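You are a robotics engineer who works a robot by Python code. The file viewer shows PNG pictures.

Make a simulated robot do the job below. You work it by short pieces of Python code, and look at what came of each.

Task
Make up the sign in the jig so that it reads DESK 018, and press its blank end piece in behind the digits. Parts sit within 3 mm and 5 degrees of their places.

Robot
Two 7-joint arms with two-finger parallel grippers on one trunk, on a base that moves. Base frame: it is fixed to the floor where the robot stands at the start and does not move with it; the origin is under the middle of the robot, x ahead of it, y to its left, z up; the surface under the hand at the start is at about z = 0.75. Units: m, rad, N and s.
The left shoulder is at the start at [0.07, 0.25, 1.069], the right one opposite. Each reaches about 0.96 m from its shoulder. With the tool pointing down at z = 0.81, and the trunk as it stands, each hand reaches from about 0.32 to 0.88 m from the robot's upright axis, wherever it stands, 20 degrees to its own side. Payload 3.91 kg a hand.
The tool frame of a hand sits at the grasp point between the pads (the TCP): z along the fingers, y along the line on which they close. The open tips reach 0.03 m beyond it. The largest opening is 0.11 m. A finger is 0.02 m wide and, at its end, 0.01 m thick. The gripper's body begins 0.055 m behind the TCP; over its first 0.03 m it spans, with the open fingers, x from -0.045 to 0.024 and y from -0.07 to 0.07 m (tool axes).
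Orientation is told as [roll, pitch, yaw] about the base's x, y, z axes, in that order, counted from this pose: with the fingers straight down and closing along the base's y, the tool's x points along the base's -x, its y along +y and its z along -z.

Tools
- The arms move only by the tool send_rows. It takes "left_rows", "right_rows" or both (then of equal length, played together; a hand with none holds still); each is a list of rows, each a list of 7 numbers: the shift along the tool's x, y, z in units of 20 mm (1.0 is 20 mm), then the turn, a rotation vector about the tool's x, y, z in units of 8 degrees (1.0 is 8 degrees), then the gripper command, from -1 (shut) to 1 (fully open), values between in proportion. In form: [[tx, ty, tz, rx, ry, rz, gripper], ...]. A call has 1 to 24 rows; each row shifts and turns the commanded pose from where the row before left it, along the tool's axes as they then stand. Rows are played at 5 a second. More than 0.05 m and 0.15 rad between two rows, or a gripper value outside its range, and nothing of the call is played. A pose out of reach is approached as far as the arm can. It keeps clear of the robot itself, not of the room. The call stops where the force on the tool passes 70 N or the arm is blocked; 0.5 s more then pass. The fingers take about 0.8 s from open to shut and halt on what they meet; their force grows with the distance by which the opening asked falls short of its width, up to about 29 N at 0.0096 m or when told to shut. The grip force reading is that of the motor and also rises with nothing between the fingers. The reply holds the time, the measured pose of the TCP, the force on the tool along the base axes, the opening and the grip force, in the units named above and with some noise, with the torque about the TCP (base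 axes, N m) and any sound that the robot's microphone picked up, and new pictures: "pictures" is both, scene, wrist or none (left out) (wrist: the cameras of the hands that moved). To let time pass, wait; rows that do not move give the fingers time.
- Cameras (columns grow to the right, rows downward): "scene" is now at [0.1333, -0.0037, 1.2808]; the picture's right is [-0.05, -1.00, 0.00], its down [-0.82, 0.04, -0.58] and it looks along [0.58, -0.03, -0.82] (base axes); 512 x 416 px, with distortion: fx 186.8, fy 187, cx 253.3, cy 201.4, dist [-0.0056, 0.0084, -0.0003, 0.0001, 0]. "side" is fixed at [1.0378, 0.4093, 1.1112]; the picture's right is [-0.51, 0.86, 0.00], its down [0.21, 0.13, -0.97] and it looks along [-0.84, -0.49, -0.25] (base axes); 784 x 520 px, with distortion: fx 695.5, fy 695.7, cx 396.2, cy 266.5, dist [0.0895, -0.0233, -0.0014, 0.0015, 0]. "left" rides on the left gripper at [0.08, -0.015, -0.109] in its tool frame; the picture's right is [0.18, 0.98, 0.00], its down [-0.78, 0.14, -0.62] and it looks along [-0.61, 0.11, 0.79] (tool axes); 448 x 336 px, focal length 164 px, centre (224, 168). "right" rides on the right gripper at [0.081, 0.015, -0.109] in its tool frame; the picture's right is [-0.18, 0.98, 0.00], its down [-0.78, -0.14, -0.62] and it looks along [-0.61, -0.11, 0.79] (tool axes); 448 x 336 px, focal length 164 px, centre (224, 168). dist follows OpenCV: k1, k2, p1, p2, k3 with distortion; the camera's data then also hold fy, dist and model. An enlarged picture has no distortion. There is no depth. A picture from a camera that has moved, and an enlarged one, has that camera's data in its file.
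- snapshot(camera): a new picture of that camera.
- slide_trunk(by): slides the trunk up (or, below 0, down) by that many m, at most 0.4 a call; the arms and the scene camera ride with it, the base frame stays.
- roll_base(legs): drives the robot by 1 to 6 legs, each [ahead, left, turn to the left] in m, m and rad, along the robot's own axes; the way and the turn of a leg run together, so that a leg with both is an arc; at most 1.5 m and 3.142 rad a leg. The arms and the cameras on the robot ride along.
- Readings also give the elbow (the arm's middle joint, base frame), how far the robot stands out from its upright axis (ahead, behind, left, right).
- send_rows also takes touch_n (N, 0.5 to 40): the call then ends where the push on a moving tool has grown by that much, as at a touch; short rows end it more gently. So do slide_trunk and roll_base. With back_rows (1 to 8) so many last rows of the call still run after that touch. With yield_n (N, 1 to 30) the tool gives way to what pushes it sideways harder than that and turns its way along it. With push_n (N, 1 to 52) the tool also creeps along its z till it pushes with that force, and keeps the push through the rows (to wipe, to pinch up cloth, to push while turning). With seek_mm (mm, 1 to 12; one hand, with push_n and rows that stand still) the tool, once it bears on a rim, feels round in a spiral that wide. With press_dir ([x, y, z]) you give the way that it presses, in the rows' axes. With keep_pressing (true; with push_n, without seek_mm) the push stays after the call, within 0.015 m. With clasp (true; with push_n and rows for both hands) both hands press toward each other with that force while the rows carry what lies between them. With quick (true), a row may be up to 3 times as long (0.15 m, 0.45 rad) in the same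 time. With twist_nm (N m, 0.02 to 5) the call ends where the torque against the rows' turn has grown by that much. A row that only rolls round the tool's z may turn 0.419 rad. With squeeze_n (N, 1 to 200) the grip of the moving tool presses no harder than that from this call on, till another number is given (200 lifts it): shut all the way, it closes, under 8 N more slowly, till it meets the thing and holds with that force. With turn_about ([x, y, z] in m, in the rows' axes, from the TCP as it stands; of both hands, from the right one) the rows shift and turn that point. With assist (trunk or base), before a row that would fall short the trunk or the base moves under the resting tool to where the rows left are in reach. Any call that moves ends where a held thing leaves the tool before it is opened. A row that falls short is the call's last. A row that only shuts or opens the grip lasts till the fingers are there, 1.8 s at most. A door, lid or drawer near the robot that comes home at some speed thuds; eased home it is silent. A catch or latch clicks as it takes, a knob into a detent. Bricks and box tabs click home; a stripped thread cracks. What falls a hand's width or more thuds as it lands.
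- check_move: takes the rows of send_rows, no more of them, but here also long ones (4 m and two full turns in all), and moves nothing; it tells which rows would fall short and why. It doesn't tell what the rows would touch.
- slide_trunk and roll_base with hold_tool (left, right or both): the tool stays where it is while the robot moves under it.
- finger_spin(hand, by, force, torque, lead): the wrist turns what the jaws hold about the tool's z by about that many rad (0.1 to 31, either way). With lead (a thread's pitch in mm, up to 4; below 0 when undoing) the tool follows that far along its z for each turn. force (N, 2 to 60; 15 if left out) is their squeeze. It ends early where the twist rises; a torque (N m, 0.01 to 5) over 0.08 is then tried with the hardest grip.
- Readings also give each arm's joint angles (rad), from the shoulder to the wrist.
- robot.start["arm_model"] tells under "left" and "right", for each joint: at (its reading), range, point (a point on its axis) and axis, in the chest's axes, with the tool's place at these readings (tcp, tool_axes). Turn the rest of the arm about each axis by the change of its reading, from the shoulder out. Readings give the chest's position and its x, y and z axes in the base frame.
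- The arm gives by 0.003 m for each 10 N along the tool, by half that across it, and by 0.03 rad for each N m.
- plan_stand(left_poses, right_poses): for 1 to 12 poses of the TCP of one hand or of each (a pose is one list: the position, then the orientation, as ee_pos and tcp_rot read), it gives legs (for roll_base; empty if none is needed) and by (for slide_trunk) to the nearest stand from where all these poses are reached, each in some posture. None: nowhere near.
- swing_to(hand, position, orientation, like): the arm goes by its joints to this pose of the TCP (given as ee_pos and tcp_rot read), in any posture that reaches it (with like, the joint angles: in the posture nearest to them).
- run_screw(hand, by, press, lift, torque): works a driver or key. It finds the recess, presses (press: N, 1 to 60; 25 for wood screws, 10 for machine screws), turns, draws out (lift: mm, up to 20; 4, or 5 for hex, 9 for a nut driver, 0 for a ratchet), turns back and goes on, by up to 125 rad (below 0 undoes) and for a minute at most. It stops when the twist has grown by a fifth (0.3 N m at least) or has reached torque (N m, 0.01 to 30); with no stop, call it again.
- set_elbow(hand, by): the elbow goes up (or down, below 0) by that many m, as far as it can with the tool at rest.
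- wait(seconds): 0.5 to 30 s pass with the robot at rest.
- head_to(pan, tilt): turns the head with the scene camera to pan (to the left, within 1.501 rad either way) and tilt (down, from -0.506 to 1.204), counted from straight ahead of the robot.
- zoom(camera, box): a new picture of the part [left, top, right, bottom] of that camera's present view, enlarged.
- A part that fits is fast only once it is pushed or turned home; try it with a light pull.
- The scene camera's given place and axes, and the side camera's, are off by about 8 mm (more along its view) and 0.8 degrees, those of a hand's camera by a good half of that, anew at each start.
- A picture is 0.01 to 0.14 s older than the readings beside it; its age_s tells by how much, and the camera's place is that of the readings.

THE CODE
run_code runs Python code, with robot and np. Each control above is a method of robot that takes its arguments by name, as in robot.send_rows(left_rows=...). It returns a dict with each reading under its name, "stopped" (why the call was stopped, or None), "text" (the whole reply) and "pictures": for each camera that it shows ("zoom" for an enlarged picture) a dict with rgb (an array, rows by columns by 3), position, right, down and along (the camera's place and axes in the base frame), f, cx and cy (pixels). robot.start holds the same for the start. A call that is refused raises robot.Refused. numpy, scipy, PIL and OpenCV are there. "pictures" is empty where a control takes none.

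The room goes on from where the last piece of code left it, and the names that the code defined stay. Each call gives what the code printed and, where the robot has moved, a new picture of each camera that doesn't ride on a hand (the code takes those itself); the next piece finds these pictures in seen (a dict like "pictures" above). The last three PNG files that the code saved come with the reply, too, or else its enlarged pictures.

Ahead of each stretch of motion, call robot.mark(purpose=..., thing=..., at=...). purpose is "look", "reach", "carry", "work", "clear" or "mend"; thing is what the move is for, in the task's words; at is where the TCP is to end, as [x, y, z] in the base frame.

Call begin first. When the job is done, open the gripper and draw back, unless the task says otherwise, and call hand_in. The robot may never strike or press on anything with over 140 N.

Request:
begin()

```text
The code runs in /workdir/runs/start0.
time_s: 0.0
left_ee_pos: [0.5043, 0.2746, 1.0703]
left_tcp_rot: [-0.001, 0.002, -0.001]
left_force: [-0.8, -0.1, 0.2]
left_torque: [0.0, -0.02, 0.02]
left_grip_width: 0.1099
left_grasp_force: 0.0
left_joint angles: [1.66, 0.923, -1.145, 1.93, 1.812, -2.011, 1.073]
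left_elbow: [0.3245, 0.5568, 1.0988]
right_ee_pos: [0.4663, -0.1833, 1.0431]
right_tcp_rot: [0.0, 0.001, 0.001]
right_force: [0.5, -0.5, -0.3]
right_torque: [0.01, -0.03, -0.01]
right_grip_width: 0.1097
right_grasp_force: 0.1
right_joint angles: [1.553, 0.74, -1.063, 2.065, -1.335, 2.011, -1.768]
right_elbow: [0.38, -0.5036, 1.0729]
trunk travel left (down, up): [-0.504, 0.436]
robot x, y, heading: [0.003, -0.0023, -0.0]
stands out: [0.559, 0.29, 0.64, 0.588]
chest position: [0.0042, 0.0005, 1.068]
chest axes: [[1.0, 0.0, -0.0037], [0.0, 1.0, -0.0003], [0.0037, 0.0003, 1.0]]
head pan, tilt: [-0.052, 0.953]
at 0 s; pictures: scene, side
```

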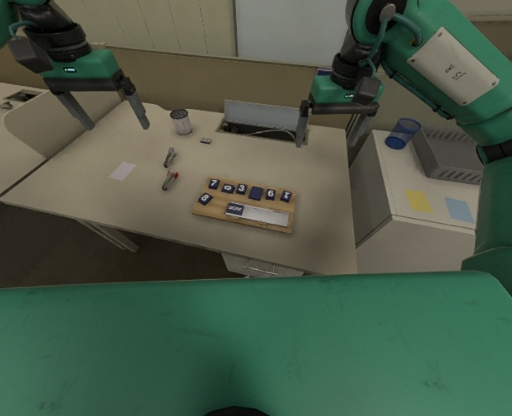

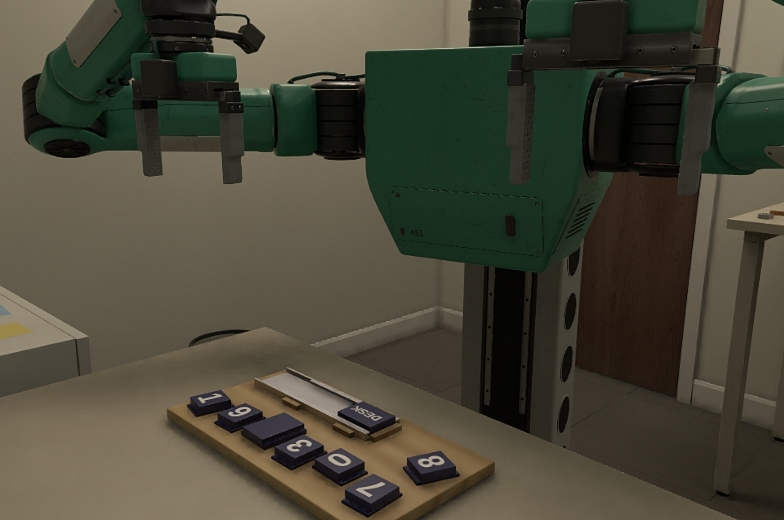

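```python
from PIL import Image
import cv2
r=robot.zoom(camera="scene", box=[185,160,305,250]); zs=r["pictures"]["zoom"]
print({k:v for k,v in zs.items() if k!='rgb'}, zs['rgb'].shape)
r=robot.zoom(camera="side", box=[150,340,510,520]); zd=r["pictures"]["zoom"]
print({k:v for k,v in zd.items() if k!='rgb'}, zd['rgb'].shape)
r=robot.zoom(camera="side", box=[240,350,420,460]); zd2=r["pictures"]["zoom"]
print(robot.start["arm_model"])
print(robot.start.keys())
```

```text
{'position': array([ 0.1333, -0.0037,  1.2808]), 'right': array([-5.180e-02, -9.987e-01,  5.000e-04]), 'down': array([-0.8161,  0.042 , -0.5764]), 'along': array([ 0.5756, -0.0302, -0.8172]), 'f': 796.4, 'cx': 291.3, 'cy': 192.4, 'age_s': 0.08} (416, 512, 3)
{'position': array([1.0378, 0.4093, 1.1112]), 'right': array([-0.5053,  0.8629,  0.    ]), 'down': array([ 0.214 ,  0.1253, -0.9687]), 'along': array([-0.836 , -0.4895, -0.248 ]), 'f': 1526.6, 'cx': 535.1, 'cy': -57.4, 'age_s': 0.11} (521, 784, 3)
{'left': {'at': [1.65998, 0.92258, -1.14476, 1.92999, 1.8113, -2.01079, 1.07268], 'range': [[-1.15192, 2.96706], [-0.40143, 2.56563], [-2.56563, 2.56563], [0.03491, 2.51327], [-2.86234, 2.86234], [-2.00713, 2.00713], [-3.00197, 3.00197]], 'point': [[0.066, 0.1741, 0.0006], [0.066, 0.2497, 0.0007], [0.1382, 0.3453, 0.0074], [0.3202, 0.5575, 0.0327], [0.3871, 0.4745, 0.0878], [0.4952, 0.2745, 0.1956], [0.4955, 0.2745, 0.1406]], 'axis': [[0.0, -1.0, -0.0003], [-0.0927, -0.0003, 0.9957], [-0.6011, -0.7972, -0.0562], [0.4124, -0.2492, -0.8762], [-0.4296, 0.795, -0.4283], [-0.8785, -0.4778, -0.0057], [-0.0063, -0.0004, 1.0]], 'slides': [False, False, False, False, False, False, False], 'tcp': [0.4964, 0.2745, 0.0056], 'tool_axes': [[-1.0, 0.0, -0.0063], [0.0, 1.0, 0.0004], [0.0063, 0.0004, -1.0]]}, 'right': {'at':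 [1.55317, 0.73967, -1.06238, 2.06403, -1.33483, 2.01027, -1.76837], 'range': [[-1.15192, 2.96706], [-0.40143, 2.56563], [-2.56563, 2.56563], [0.03491, 2.51327], [-2.86234, 2.86234], [-2.00713, 2.00713], [-3.00197, 3.00197]], 'point': [[0.066, -0.1747, 0.0005], [0.066, -0.2503, 0.0005], [0.1547, -0.3312, -0.0008], [0.3734, -0.507, 0.0059], [0.4127, -0.4077, 0.0608], [0.4567, -0.1845, 0.1681], [0.4571, -0.1845, 0.1131]], 'axis': [[0.0, -1.0, -0.0003], [-0.0139, 0.0003, -0.9999], [0.7386, -0.674, -0.0104], [-0.316, -0.3599, 0.8779], [0.1748, 0.8873, 0.4267], [-0.9805, 0.1962, -0.0063], [0.0064, 0.0001, -1.0]], 'slides': [False, False, False, False, False, False, False], 'tcp': [0.4579, -0.1845, -0.0219], 'tool_axes': [[-1.0, 0.0, -0.0064], [0.0, 1.0, 0.0001], [0.0064, 0.0001, -1.0]]}}
dict_keys(['stopped', 'text', 'time_s', 'left_ee_pos', 'left_tcp_rot', 'left_force', 'left_torque', 'left_grip_width', 'left_grasp_force', 'left_joint angles', 'left_elbow', 'right_ee_pos', 'right_tcp_rot', 'right_force', 'right_torque', 'right_grip_width', 'right_grasp_force', 'right_joint angles', 'right_elbow', 'trunk travel left (down, up)', 'robot x, y, heading', 'stands out', 'chest position', 'chest axes', 'head pan, tilt', 'pictures', 'arm_model'])
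at 0 s; pictures: 002_zoom.png, 003_zoom.png, 004_zoom.png
```

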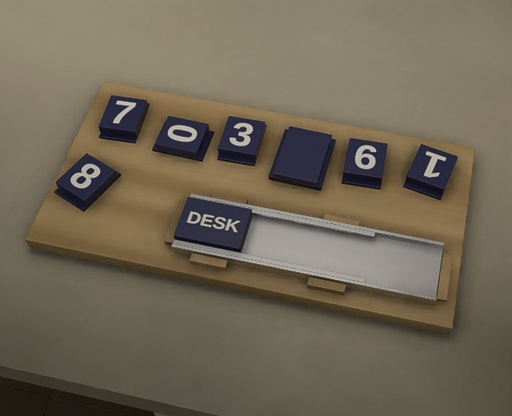

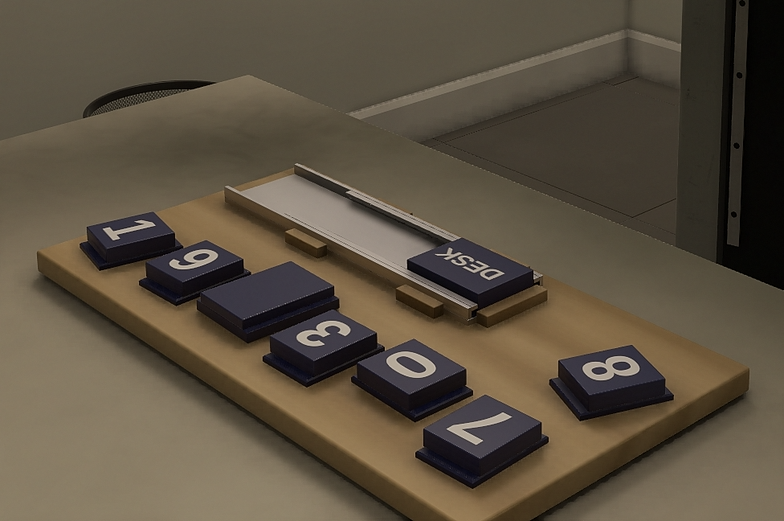

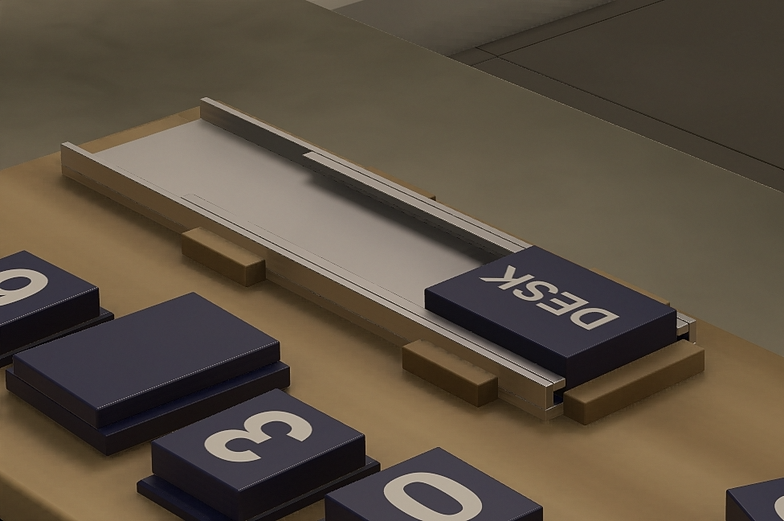

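```python
def Z(cam, box, name=None):
    r=robot.zoom(camera=cam, box=box); z=r["pictures"]["zoom"]
    if name: Image.fromarray(z['rgb']).save(name)
    return z
def up(z,name,s=2):
    im=Image.fromarray(z['rgb']); im=im.resize((im.width*s,im.height*s),Image.BICUBIC); im.save(name)
sA=Z("scene",[218,180,298,245]); up(sA,'a.png')
sB=Z("scene",[190,162,260,219]); up(sB,'b.png')
sC=Z("scene",[240,170,310,227]); up(sC,'c.png')
for z in (sA,sB,sC): print({k:v for k,v in z.items() if k!='rgb'})
```

```text
{'position': array([ 0.1333, -0.0037,  1.2808]), 'right': array([-5.180e-02, -9.987e-01,  5.000e-04]), 'down': array([-0.8161,  0.042 , -0.5764]), 'along': array([ 0.5756, -0.0302, -0.8172]), 'f': 1194.6, 'cx': 225.8, 'cy': 136.9, 'age_s': 0.08}
{'position': array([ 0.1333, -0.0037,  1.2808]), 'right': array([-5.180e-02, -9.987e-01,  5.000e-04]), 'down': array([-0.8161,  0.042 , -0.5764]), 'along': array([ 0.5756, -0.0302, -0.8172]), 'f': 1364.5, 'cx': 462.7, 'cy': 287.5, 'age_s': 0.08}
{'position': array([ 0.1333, -0.0037,  1.2808]), 'right': array([-5.180e-02, -9.987e-01,  5.000e-04]), 'down': array([-0.8161,  0.042 , -0.5764]), 'along': array([ 0.5756, -0.0302, -0.8172]), 'f': 1364.5, 'cx': 97.3, 'cy': 229.0, 'age_s': 0.08}
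at 0 s; pictures: a.png, b.png, c.png
```

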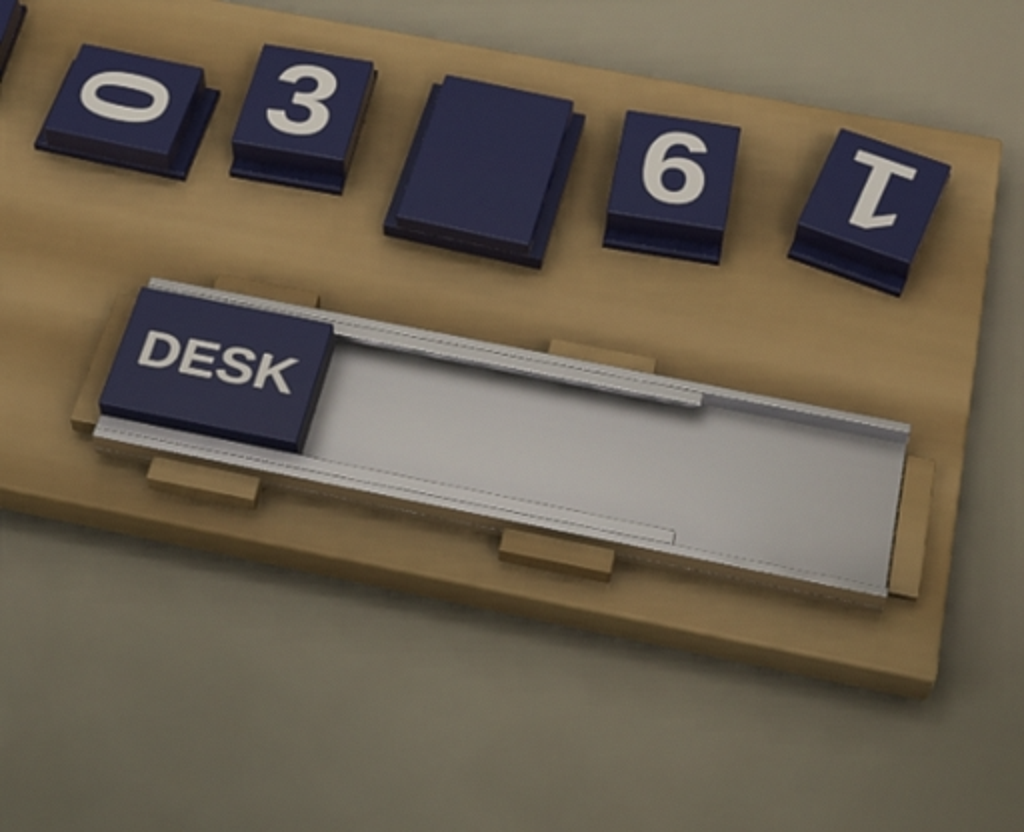

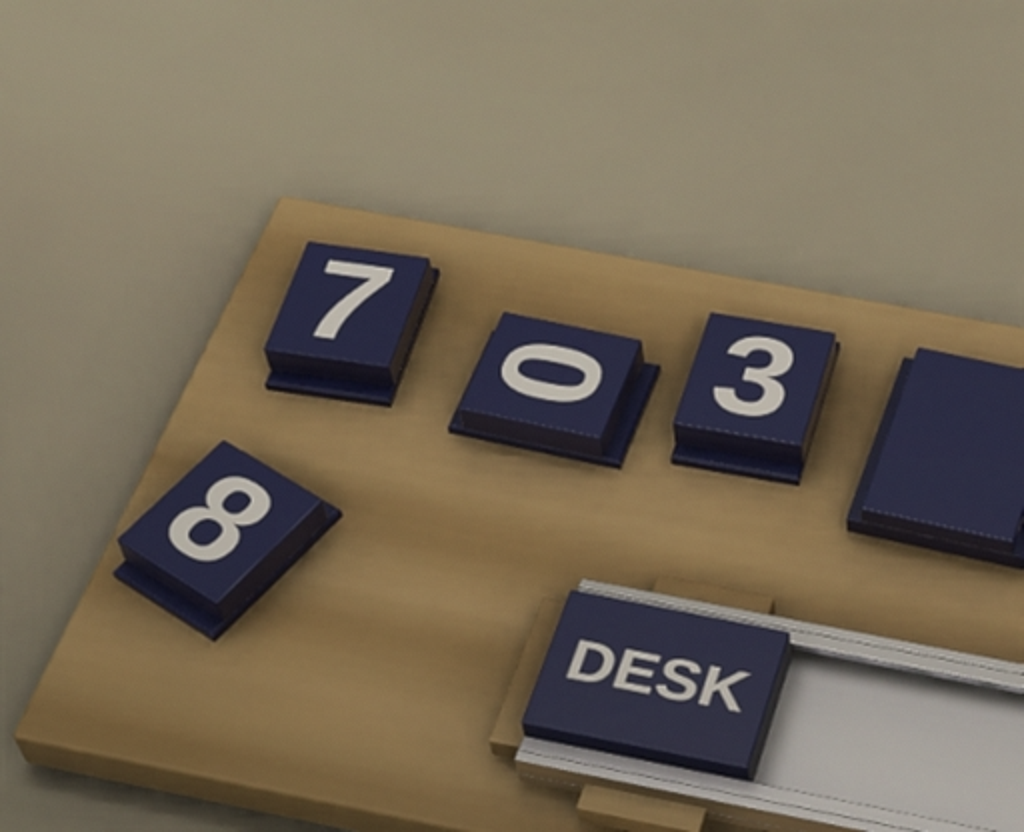

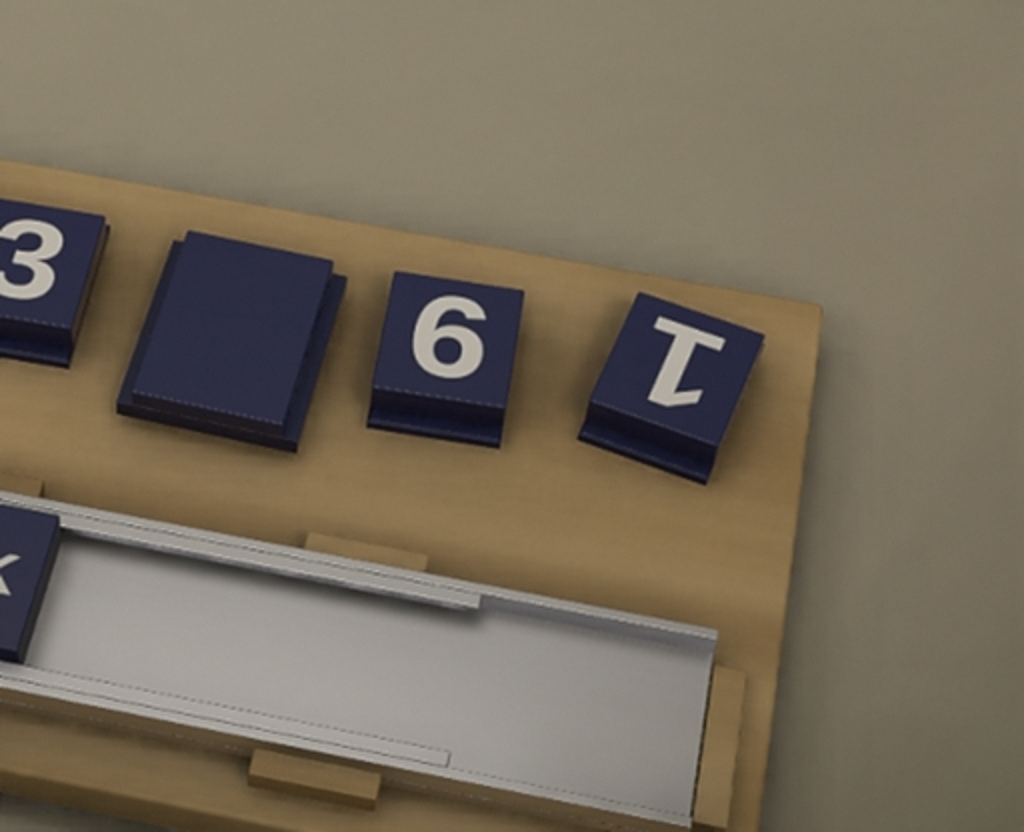

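```python
dA=Z("side",[160,355,340,475]); up(dA,'a.png',2)
dB=Z("side",[320,415,500,535-15]); up(dB,'b.png',2)
dC=Z("side",[290,370,420,456]); up(dC,'c.png',2)
for z in (dA,dB,dC): print({k:v for k,v in z.items() if k!='rgb'}, z['rgb'].shape)
```

```text
{'position': array([1.0378, 0.4093, 1.1112]), 'right': array([-0.5053,  0.8629,  0.    ]), 'down': array([ 0.214 ,  0.1253, -0.9687]), 'along': array([-0.836 , -0.4895, -0.248 ]), 'f': 3035.0, 'cx': 1024.5, 'cy': -383.0, 'age_s': 0.11} (521, 784, 3)
{'position': array([1.0378, 0.4093, 1.1112]), 'right': array([-0.5053,  0.8629,  0.    ]), 'down': array([ 0.214 ,  0.1253, -0.9687]), 'along': array([-0.836 , -0.4895, -0.248 ]), 'f': 3044.7, 'cx': 332.5, 'cy': -612.2, 'age_s': 0.11} (521, 784, 3)
{'position': array([1.0378, 0.4093, 1.1112]), 'right': array([-0.5053,  0.8629,  0.    ]), 'down': array([ 0.214 ,  0.1253, -0.9687]), 'along': array([-0.836 , -0.4895, -0.248 ]), 'f': 4207.3, 'cx': 640.4, 'cy': -621.9, 'age_s': 0.11} (521, 784, 3)
at 0 s; pictures: a.png, b.png, c.png
```

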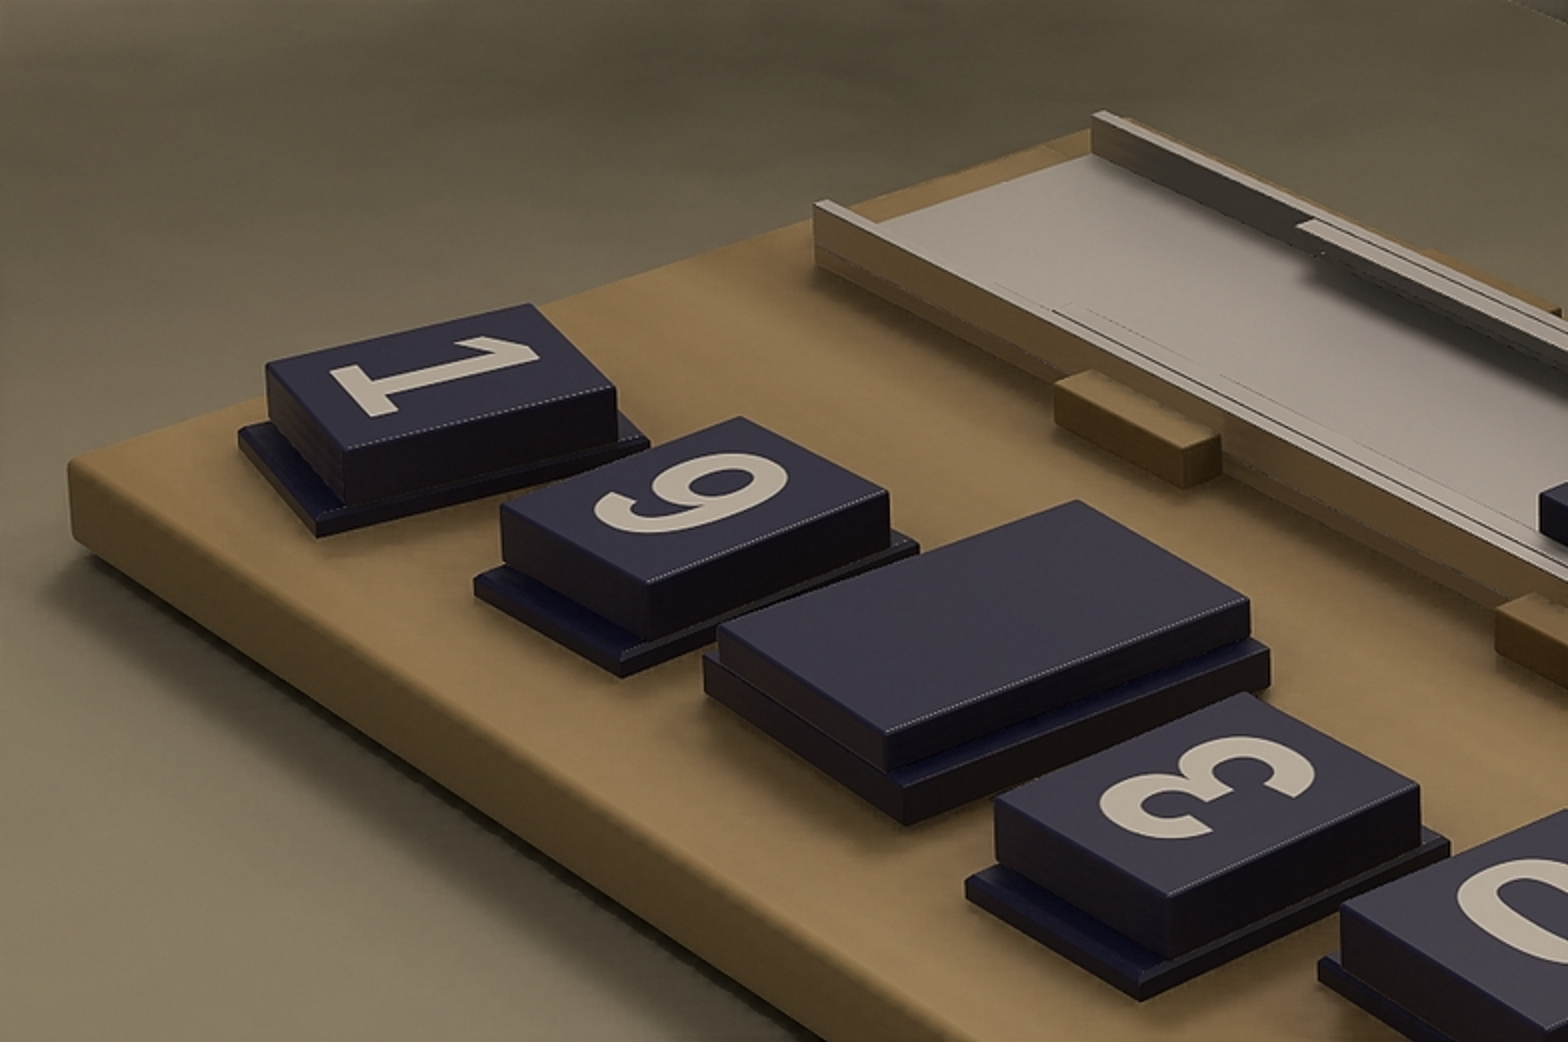

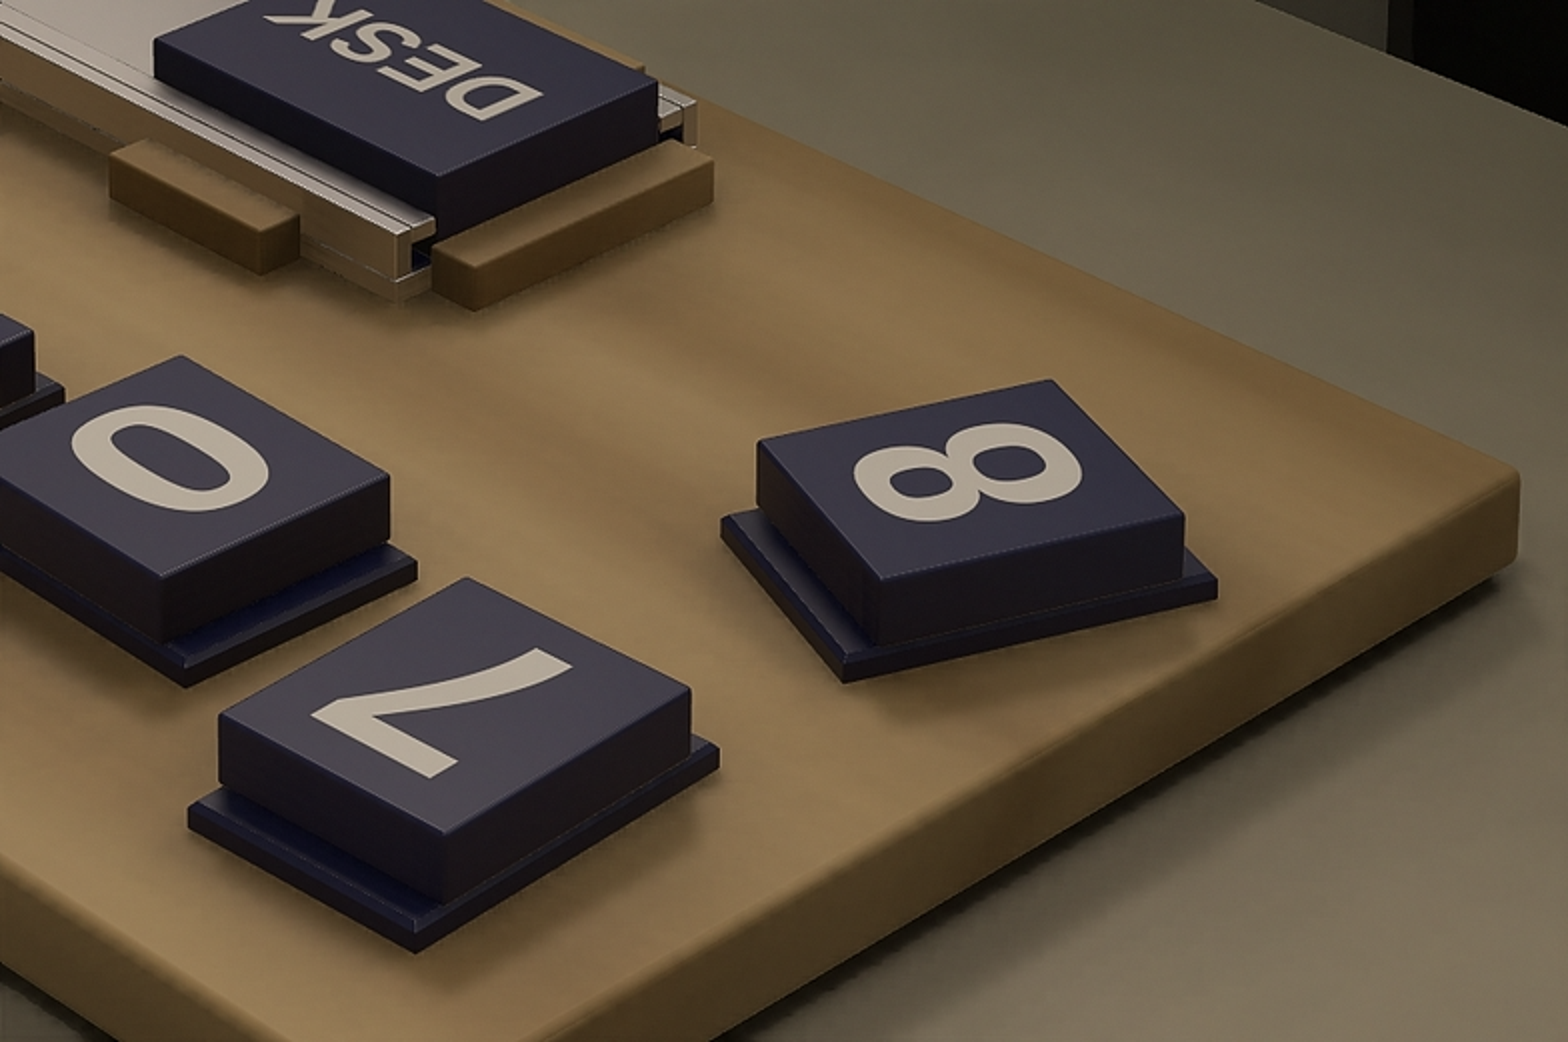

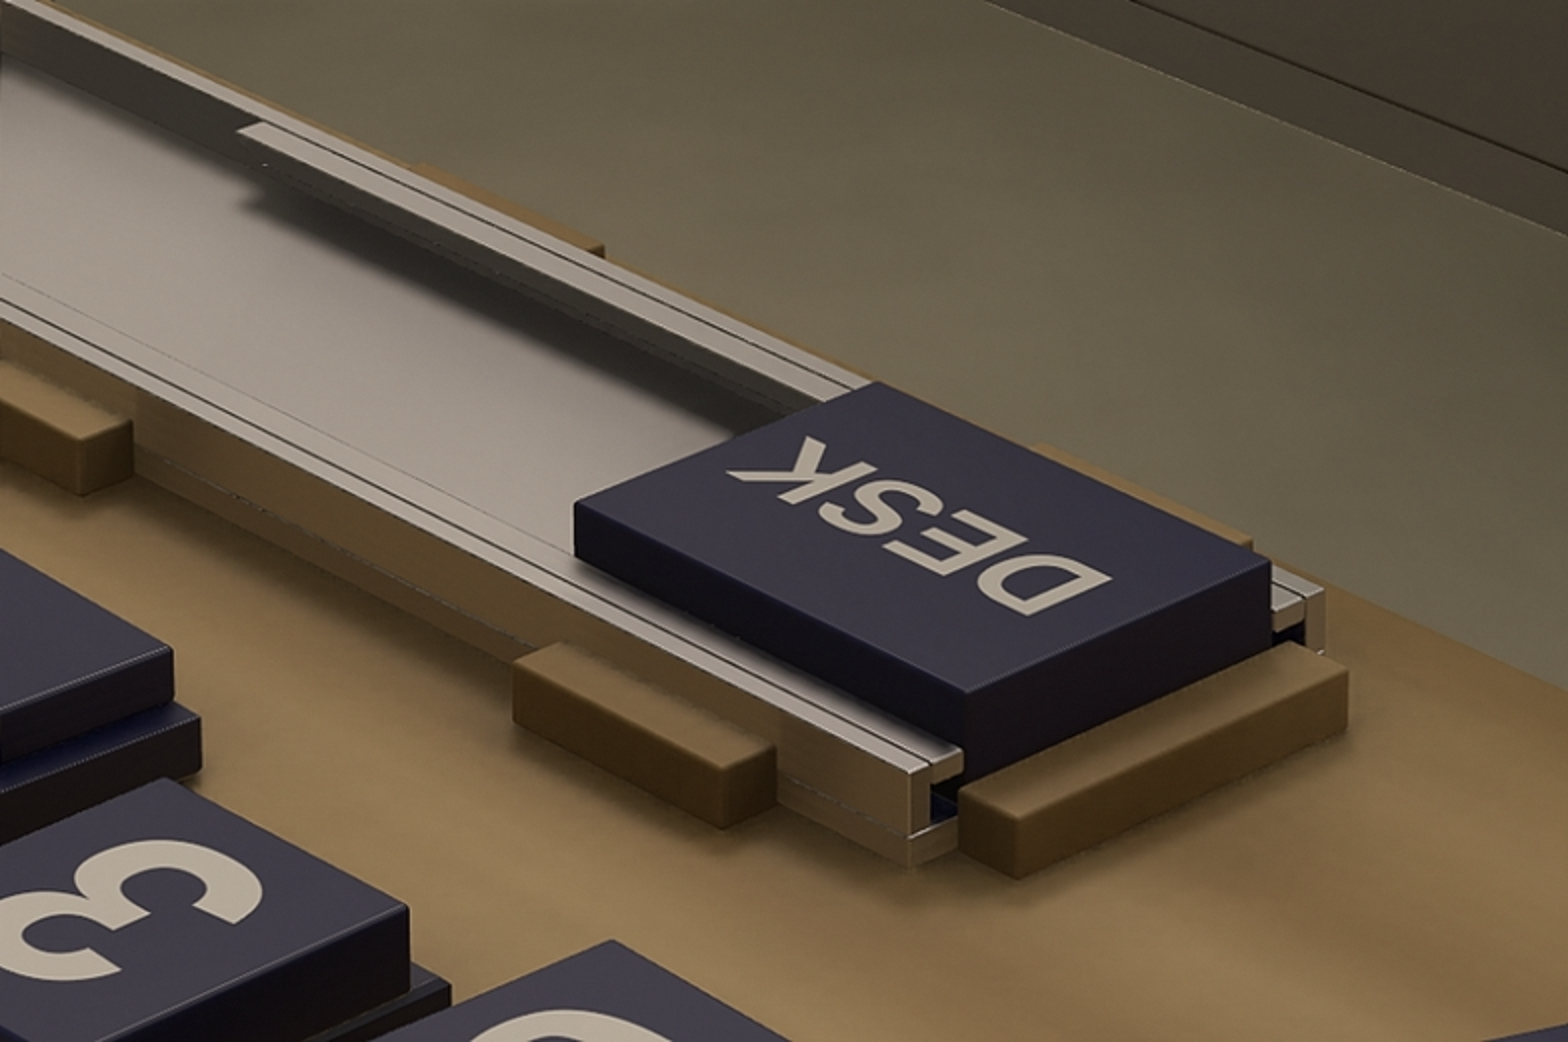

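```python
pl=robot.snapshot(camera="left")["pictures"]["left"]; pr=robot.snapshot(camera="right")["pictures"]["right"]
up(pl,'a.png'); up(pr,'b.png')
for z in (pl,pr): print({k:v for k,v in z.items() if k!='rgb'}, z['rgb'].shape)
```

```text
{'position': array([0.4234, 0.261 , 1.1799]), 'right': array([-1.774e-01,  9.842e-01, -3.000e-04]), 'down': array([0.7768, 0.1402, 0.614 ]), 'along': array([ 0.6043,  0.1087, -0.7893]), 'f': 164.5, 'cx': 224.0, 'cy': 168.0, 'age_s': 0.107} (336, 448, 3)
{'position': array([ 0.3859, -0.1692,  1.1524]), 'right': array([ 0.1786,  0.9839, -0.003 ]), 'down': array([ 0.7755, -0.139 ,  0.6158]), 'along': array([ 0.6055, -0.1123, -0.788 ]), 'f': 164.5, 'cx': 224.0, 'cy': 168.0, 'age_s': 0.095} (336, 448, 3)
at 0 s; pictures: a.png, b.png
```

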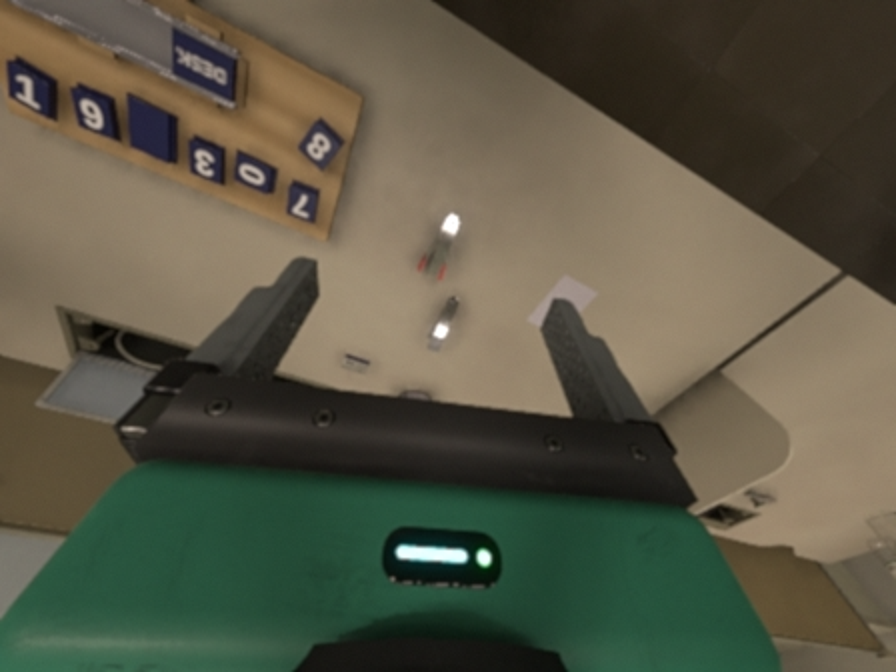

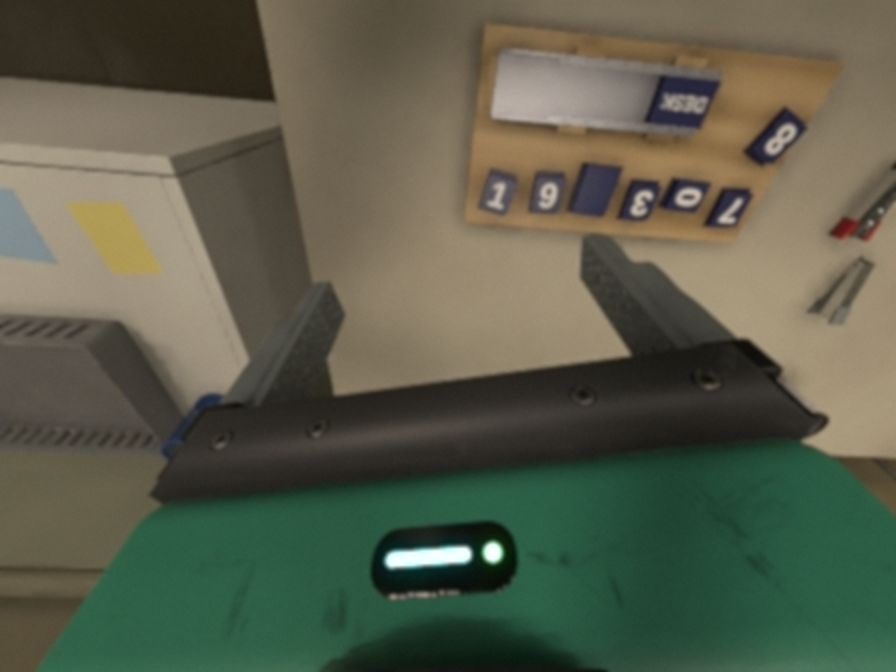

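```python
rA=Z("right",[228,10,348,120]); up(rA,'a.png',3)
rB=Z("right",[305,20,425,120]); up(rB,'b.png',3)
lA=Z("left",[60,10,190,120]); up(lA,'c.png',3)
for z in (rA,rB,lA): print({k:v for k,v in z.items() if k!='rgb'}, z['rgb'].shape)
```

```text
{'position': array([ 0.3859, -0.1692,  1.1524]), 'right': array([ 0.1786,  0.9839, -0.003 ]), 'down': array([ 0.7755, -0.139 ,  0.6158]), 'along': array([ 0.6055, -0.1123, -0.788 ]), 'f': 502.6, 'cx': 28.5, 'cy': 482.6, 'age_s': 0.095} (336, 448, 3)
{'position': array([ 0.3859, -0.1692,  1.1524]), 'right': array([ 0.1786,  0.9839, -0.003 ]), 'down': array([ 0.7755, -0.139 ,  0.6158]), 'along': array([ 0.6055, -0.1123, -0.788 ]), 'f': 552.9, 'cx': -249.8, 'cy': 497.3, 'age_s': 0.095} (336, 448, 3)
{'position': array([0.4234, 0.261 , 1.1799]), 'right': array([-1.774e-01,  9.842e-01, -3.000e-04]), 'down': array([0.7768, 0.1402, 0.614 ]), 'along': array([ 0.6043,  0.1087, -0.7893]), 'f': 502.6, 'cx': 526.4, 'cy': 482.6, 'age_s': 0.107} (336, 448, 3)
at 0 s; pictures: a.png, b.png, c.png
```

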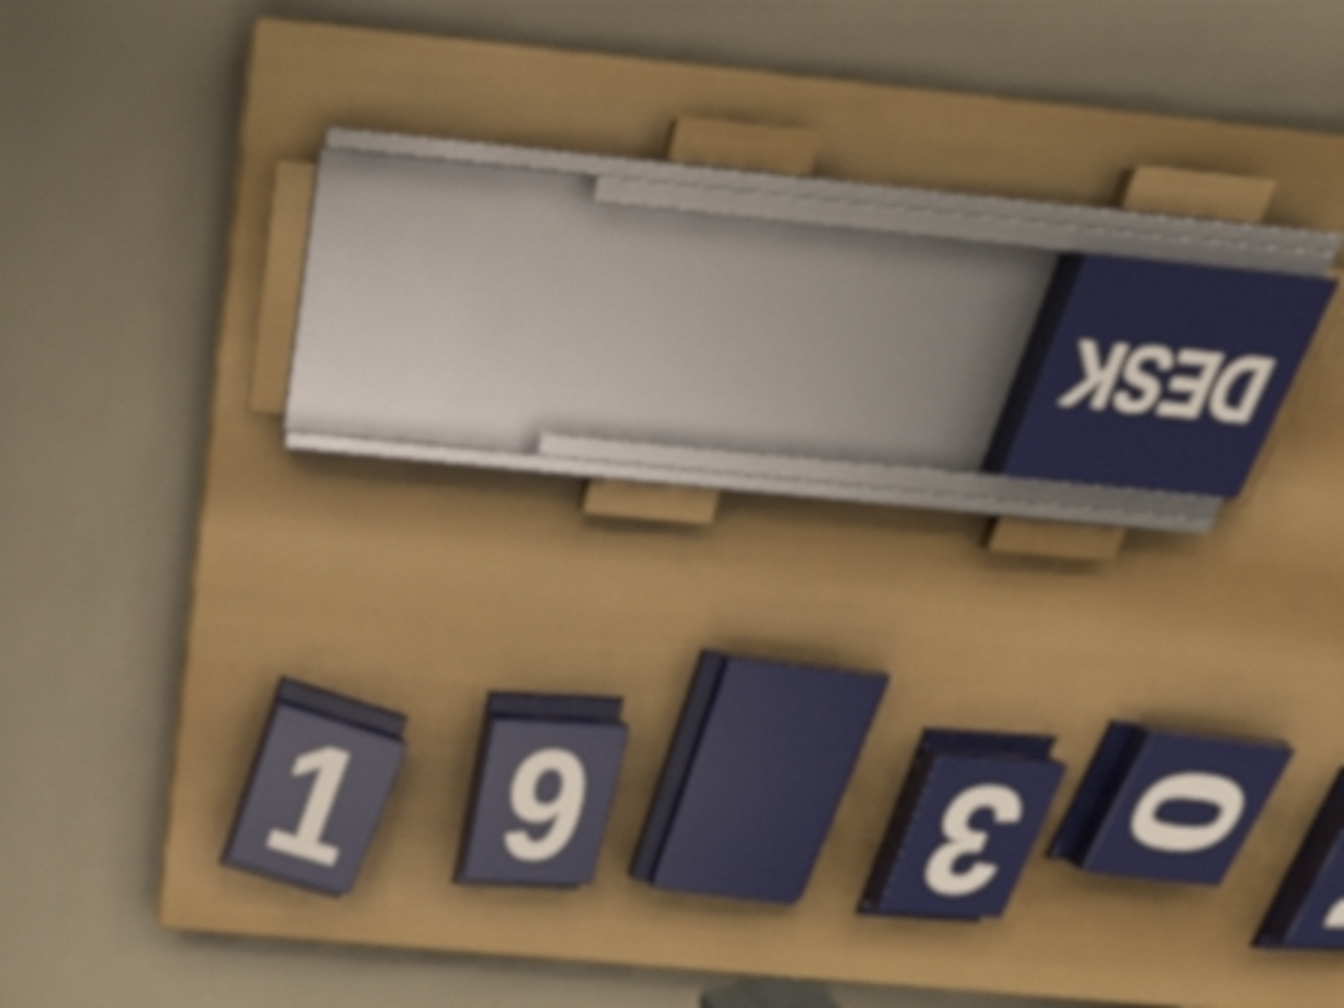

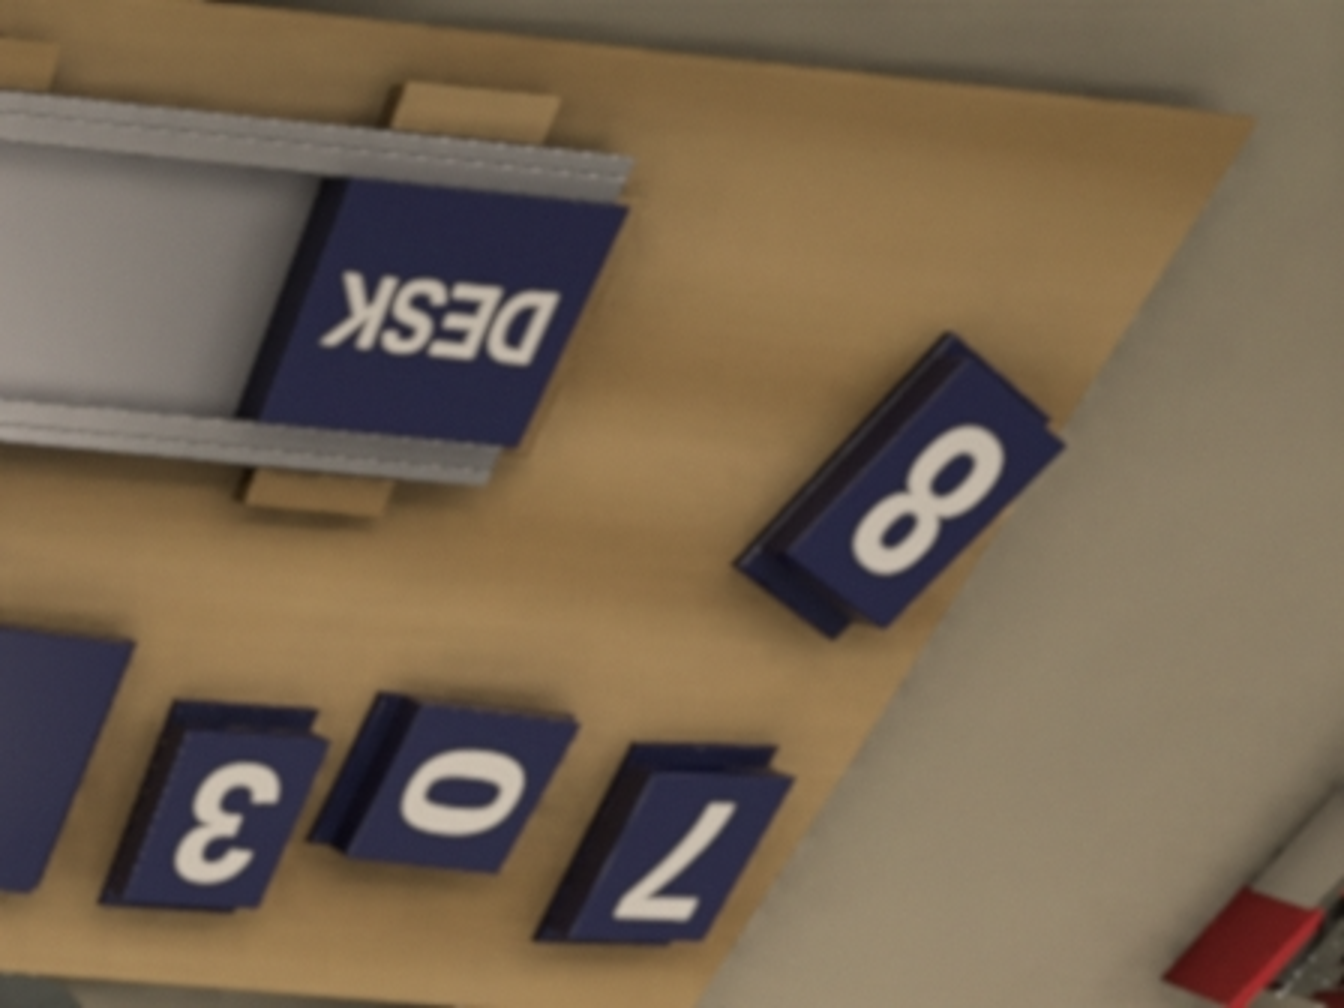

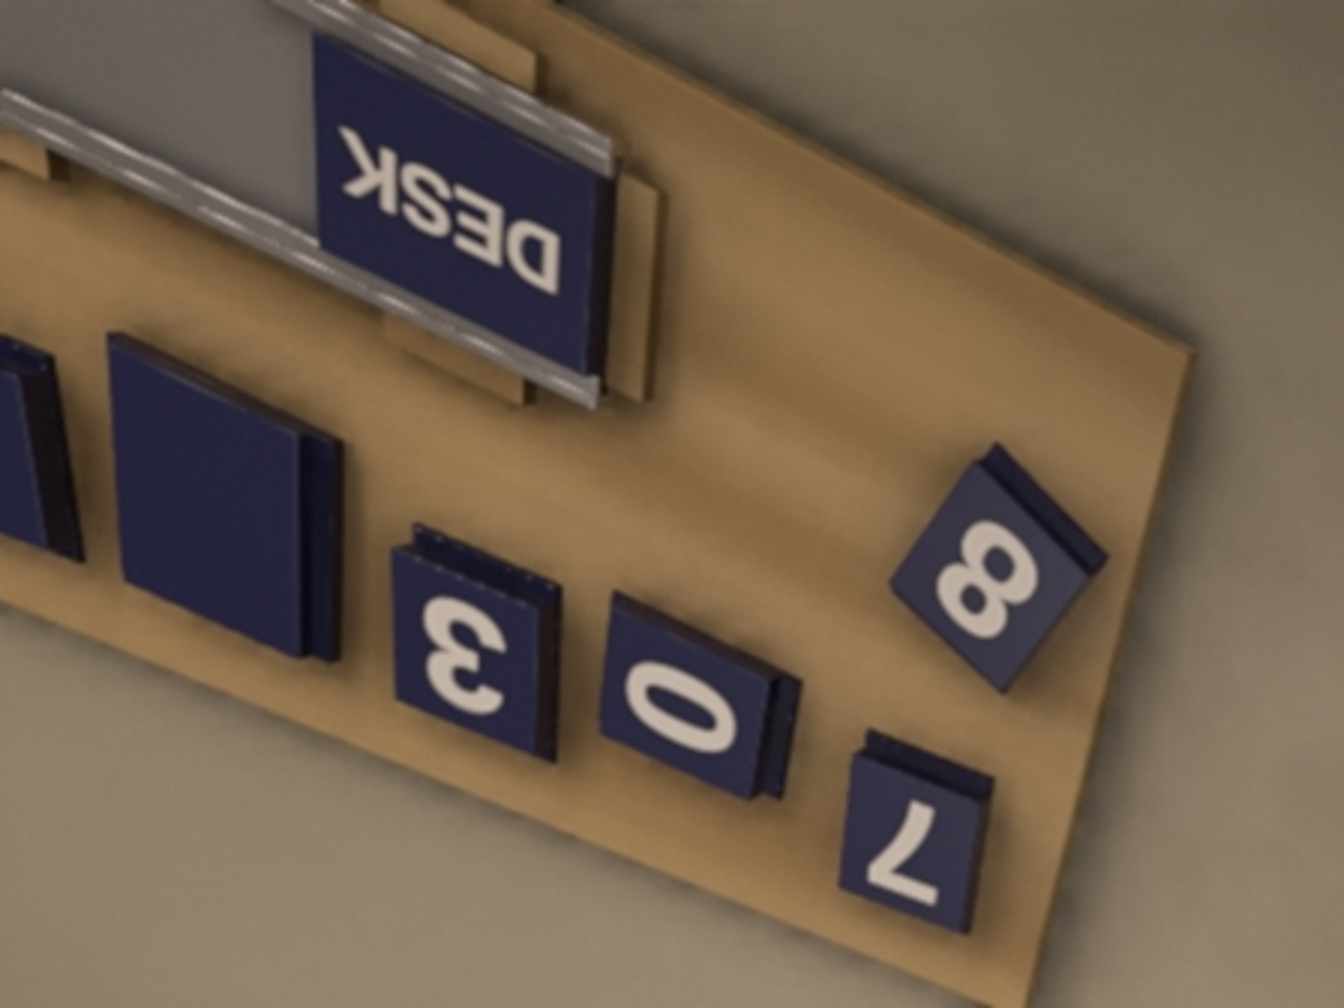

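```python
from scipy.spatial.transform import Rotation as Rot
from scipy.optimize import least_squares
np.set_printoptions(precision=4,suppress=True,linewidth=150)
def camR(p):
    M=np.array([p['right'],p['down'],p['along']]).T
    U,_,Vt=np.linalg.svd(M); return U@Vt
def proj(p,X,d=np.zeros(6)):
    R=camR(p); C=p['position']+R@d[:3]; R=R@Rot.from_rotvec(d[3:]).as_matrix()
    Y=(np.atleast_2d(X)-C)@R
    return np.c_[p['f']*Y[:,0]/Y[:,2]+p['cx'],p['f']*Y[:,1]/Y[:,2]+p['cy']]
def ray(p,uv,d=np.zeros(6)):
    R=camR(p); C=p['position']+R@d[:3]; R=R@Rot.from_rotvec(d[3:]).as_matrix()
    v=R@np.array([(uv[0]-p['cx'])/p['f'],(uv[1]-p['cy'])/p['f'],1]); return C,v/np.linalg.norm(v)
def onz(p,uv,z,d=np.zeros(6)):
    C,v=ray(p,uv,d); return C+v*(z-C[2])/v[2]
OBS=[]
def ob(cam,p,s,name,**k):
    for c,uv in k.items(): OBS.append((cam,p,name,c,np.array(uv)/s))
ob('scene',sA,2,'0',FL=(82,45),FR=(204,68),NR=(168,155),NL=(43,129))
ob('scene',sA,2,'3',FL=(264,44),FR=(374,62),NR=(345,163),NL=(232,143))
ob('scene',sA,2,'B',FL=(447,76),FR=(574,100),NR=(529,247),NL=(397,218))
ob('scene',sA,2,'6',FL=(627,111),FR=(741,126),NR=(724,230),NL=(608,212))
ob('scene',sA,2,'1',FL=(842,129),FR=(950,165),NR=(909,265),NL=(797,226))
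ob('scene',sA,2,'D',FL=(142,287),FR=(334,324),NR=(298,443),NL=(100,402))
ob('scene',sA,2,'R',FR=(909,424),NR=(886,597),NL=(94,433),FL=(151,279))
ob('scene',sB,2,'7',FL=(309,242),FR=(430,258),NR=(391,368),NL=(266,349))
ob('scene',sB,2,'0',FL=(503,313),FR=(641,340),NR=(601,440),NL=(458,410))
ob('scene',sB,2,'8',FL=(224,441),FR=(323,499),NR=(217,604),NL=(118,543))
ob('scene',sB,2,'D',FL=(572,591),FR=(790,632),NR=(750,768),NL=(524,722))
ob('side',dA,2,'1',NR=(530,303),FR=(266,364),FL=(344,450),NL=(616,386))
ob('side',dA,2,'6',NR=(741,416),FR=(500,506),FL=(647,584),NL=(889,490))
ob('side',dA,2,'B',NR=(1077,500),FR=(718,625),FL=(887,735),NL=(1250,598))
ob('side',dA,2,'3',NR=(1246,691),FR=(995,801),FL=(1169,897),NL=(1420,782))
ob('side',dA,2,'R',FR=(813,204),NR=(1105,111))
ob('side',dB,2,'0',NR=(181,355),FL=(162,577),NL=(390,475))
ob('side',dB,2,'7',NR=(467,577),FR=(219,715),FL=(444,834),NL=(691,688))
ob('side',dB,2,'8',NR=(1052,379),FR=(757,441),FL=(882,579),NL=(1184,513))
ob('side',dC,2,'D',NR=(877,381),FR=(574,503),FL=(966,694),NL=(1271,561))
ob('side',dC,2,'R',FL=(911,773),NL=(1325,590))
ob('right',rA,3,'1',NR=(283,702),NL=(406,741),FL=(352,892),FR=(230,859))
ob('right',rA,3,'6',NR=(493,718),NL=(627,724),FL=(592,884),FR=(464,880))
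ob('right',rA,3,'B',NR=(727,655),NL=(889,675),FL=(801,902),FR=(655,884))
ob('right',rA,3,'3',NR=(933,753),NL=(1064,762),FL=(1000,916),FR=(881,910))
ob('right',rA,3,'R',NR=(328,128),FR=(285,447))
ob('right',rB,3,'8',NR=(970,355),NL=(1066,444),FL=(885,629),FR=(787,551))
ob('right',rB,3,'7',NR=(650,771),NL=(794,776),FL=(703,939),FR=(573,936))
ob('right',rB,3,'0',NR=(417,700),NL=(579,722),FL=(497,872),FR=(347,853))
ob('right',rB,3,'D',NR=(347,178),NL=(628,206),FL=(517,447),FR=(259,419))
ob('left',lA,3,'8',NR=(978,461),NL=(1090,577),FL=(1004,692),FR=(890,583))
ob('left',lA,3,'7',NR=(853,752),NL=(981,799),FL=(962,931),FR=(839,885))
ob('left',lA,3,'0',NR=(611,608),NL=(770,679),FL=(752,798),FR=(600,731))
ob('left',lA,3,'3',NR=(392,549),NL=(535,608),FL=(535,753),FR=(397,698))
ob('left',lA,3,'B',NR=(108,335),NL=(298,433),FL=(301,657),FR=(125,580))
ob('left',lA,3,'D',NR=(314,33),NL=(597,176),FL=(586,375),FR=(320,248))
CS={'FL':(1,1),'FR':(1,-1),'NR':(-1,-1),'NL':(-1,1)}
names=['7','0','3','B','6','1','8','D','R']; cams=['scene','side','right','left']
def R2(a): return np.array([[np.cos(a),-np.sin(a)],[np.sin(a),np.cos(a)]])
def unpack(x):
    P={n:x[3*i:3*i+3] for i,n in enumerate(names)}; k=27
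    dm={'t':x[k:k+3],'B':x[k+3:k+6],'D':x[k+6:k+9],'R':x[k+9:k+12]}; k+=12
    D={c:x[k+6*i:k+6*i+6] for i,c in enumerate(cams)}
    return P,dm,D
def corner(P,dm,n,c):
    a,b,z=dm.get(n,dm['t'])
    if n=='0': a,b=b,a
    xy=P[n][:2]+R2(P[n][2])@(np.array(CS[c])*[a/2,b/2]); return np.r_[xy,z]
def res(x):
    P,dm,D=unpack(x); r=[]
    for cam,p,n,c,uv in OBS: r+=list((proj(p,corner(P,dm,n,c),D[cam])[0]-uv)/0.6)
    for c in cams:
        s=1 if c in('scene','side') else .55
        r+=list(D[c][:3]/(np.array([.005,.005,.008])*s))+list(D[c][3:]/(.009*s))
    return np.array(r)
x0=[]
for n in names:
    q=np.mean([onz(p,uv,.775) for cam,p,m,c,uv in OBS if m==n and cam=='scene'],0); x0+=[q[0],q[1],-.2]
x0+=[.036,.03,.775,.05,.036,.775,.036,.05,.778,.05,.2,.772]+[0]*24
sol=least_squares(res,np.array(x0),x_scale=.01); P,dm,D=unpack(sol.x)
print(np.sqrt(np.mean(sol.fun**2)),np.abs(sol.fun).max())
for n in names: print(n,P[n][:2],np.degrees(P[n][2]))
print(dm);print(D)
cov=np.linalg.inv(sol.jac.T@sol.jac); print(np.sqrt(np.diag(cov))[:39])
```

```text
0.8598320973694918 2.9404776524608187
7 [0.5652 0.1163] -11.947533651378622
0 [0.541  0.0657] -16.747425123572718
3 [0.5382 0.0168] -13.65915242164381
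B [ 0.5169 -0.0324] -16.922708799691605
6 [ 0.5114 -0.0827] -12.765324399473135
1 [ 0.501  -0.1352] -26.273048007204817
8 [0.5003 0.1403] -36.77319808027242
D [0.4518 0.0385] -15.07325664971771
R [ 0.4326 -0.0324] -15.185820959252323
{'t': array([0.0354, 0.0308, 0.7784]), 'B': array([0.0504, 0.0362, 0.7784]), 'D': array([0.036 , 0.0508, 0.7814]), 'R': array([0.0492, 0.1982, 0.7765])}
{'scene': array([ 0.0013,  0.004 , -0.0114, -0.004 , -0.0029, -0.013 ]), 'side': array([ 0.0004, -0.0005,  0.0146,  0.0101,  0.0089, -0.0052]), 'right': array([-0.0002,  0.0051,  0.0073, -0.0002, -0.0004,  0.0094]), 'left': array([ 0.0027, -0.0021, -0.0009, -0.0018,  0.0038,  0.0029])}
[0.0024 0.0019 0.0038 0.0024 0.0018 0.0039 0.0024 0.0018 0.004  0.0023 0.0019 0.0037 0.0024 0.002  0.0043 0.0024 0.0022 0.0044 0.0023 0.0019 0.0038
 0.0022 0.0018 0.0032 0.0022 0.0019 0.0029 0.0002 0.0002 0.0034 0.0004 0.0003 0.0034 0.0003 0.0004 0.0033 0.0004 0.0013 0.0034]
at 0 s; pictures: none, as the robot has not moved
```

```python
def avgzoom(cam,box,n=4):
    zs=[robot.zoom(camera=cam,box=box)["pictures"]["zoom"] for _ in range(n)]
    z=dict(zs[0]); z['rgb']=np.mean([q['rgb'] for q in zs],0)
    for k in ('position','right','down','along'): z[k]=np.mean([q[k] for q in zs],0)
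    return z
def show(z,name,s=2,g=0.6):
    a=(255*(np.clip(z['rgb'],0,255)/255.)**g).astype(np.uint8)
    im=Image.fromarray(a); im=im.resize((int(im.width*s),int(im.height*s)),Image.BICUBIC); im.save(name)
e1=avgzoom("side",[228,400,318,460]); show(e1,'a.png')
e2=avgzoom("side",[388,438,478,498]); show(e2,'b.png')
e3=avgzoom("side",[245,355,335,415]); show(e3,'c.png')
print(robot.snapshot(camera="side")['text'])
```

```text
taken
at 0 s; pictures: a.png, b.png, c.png
```

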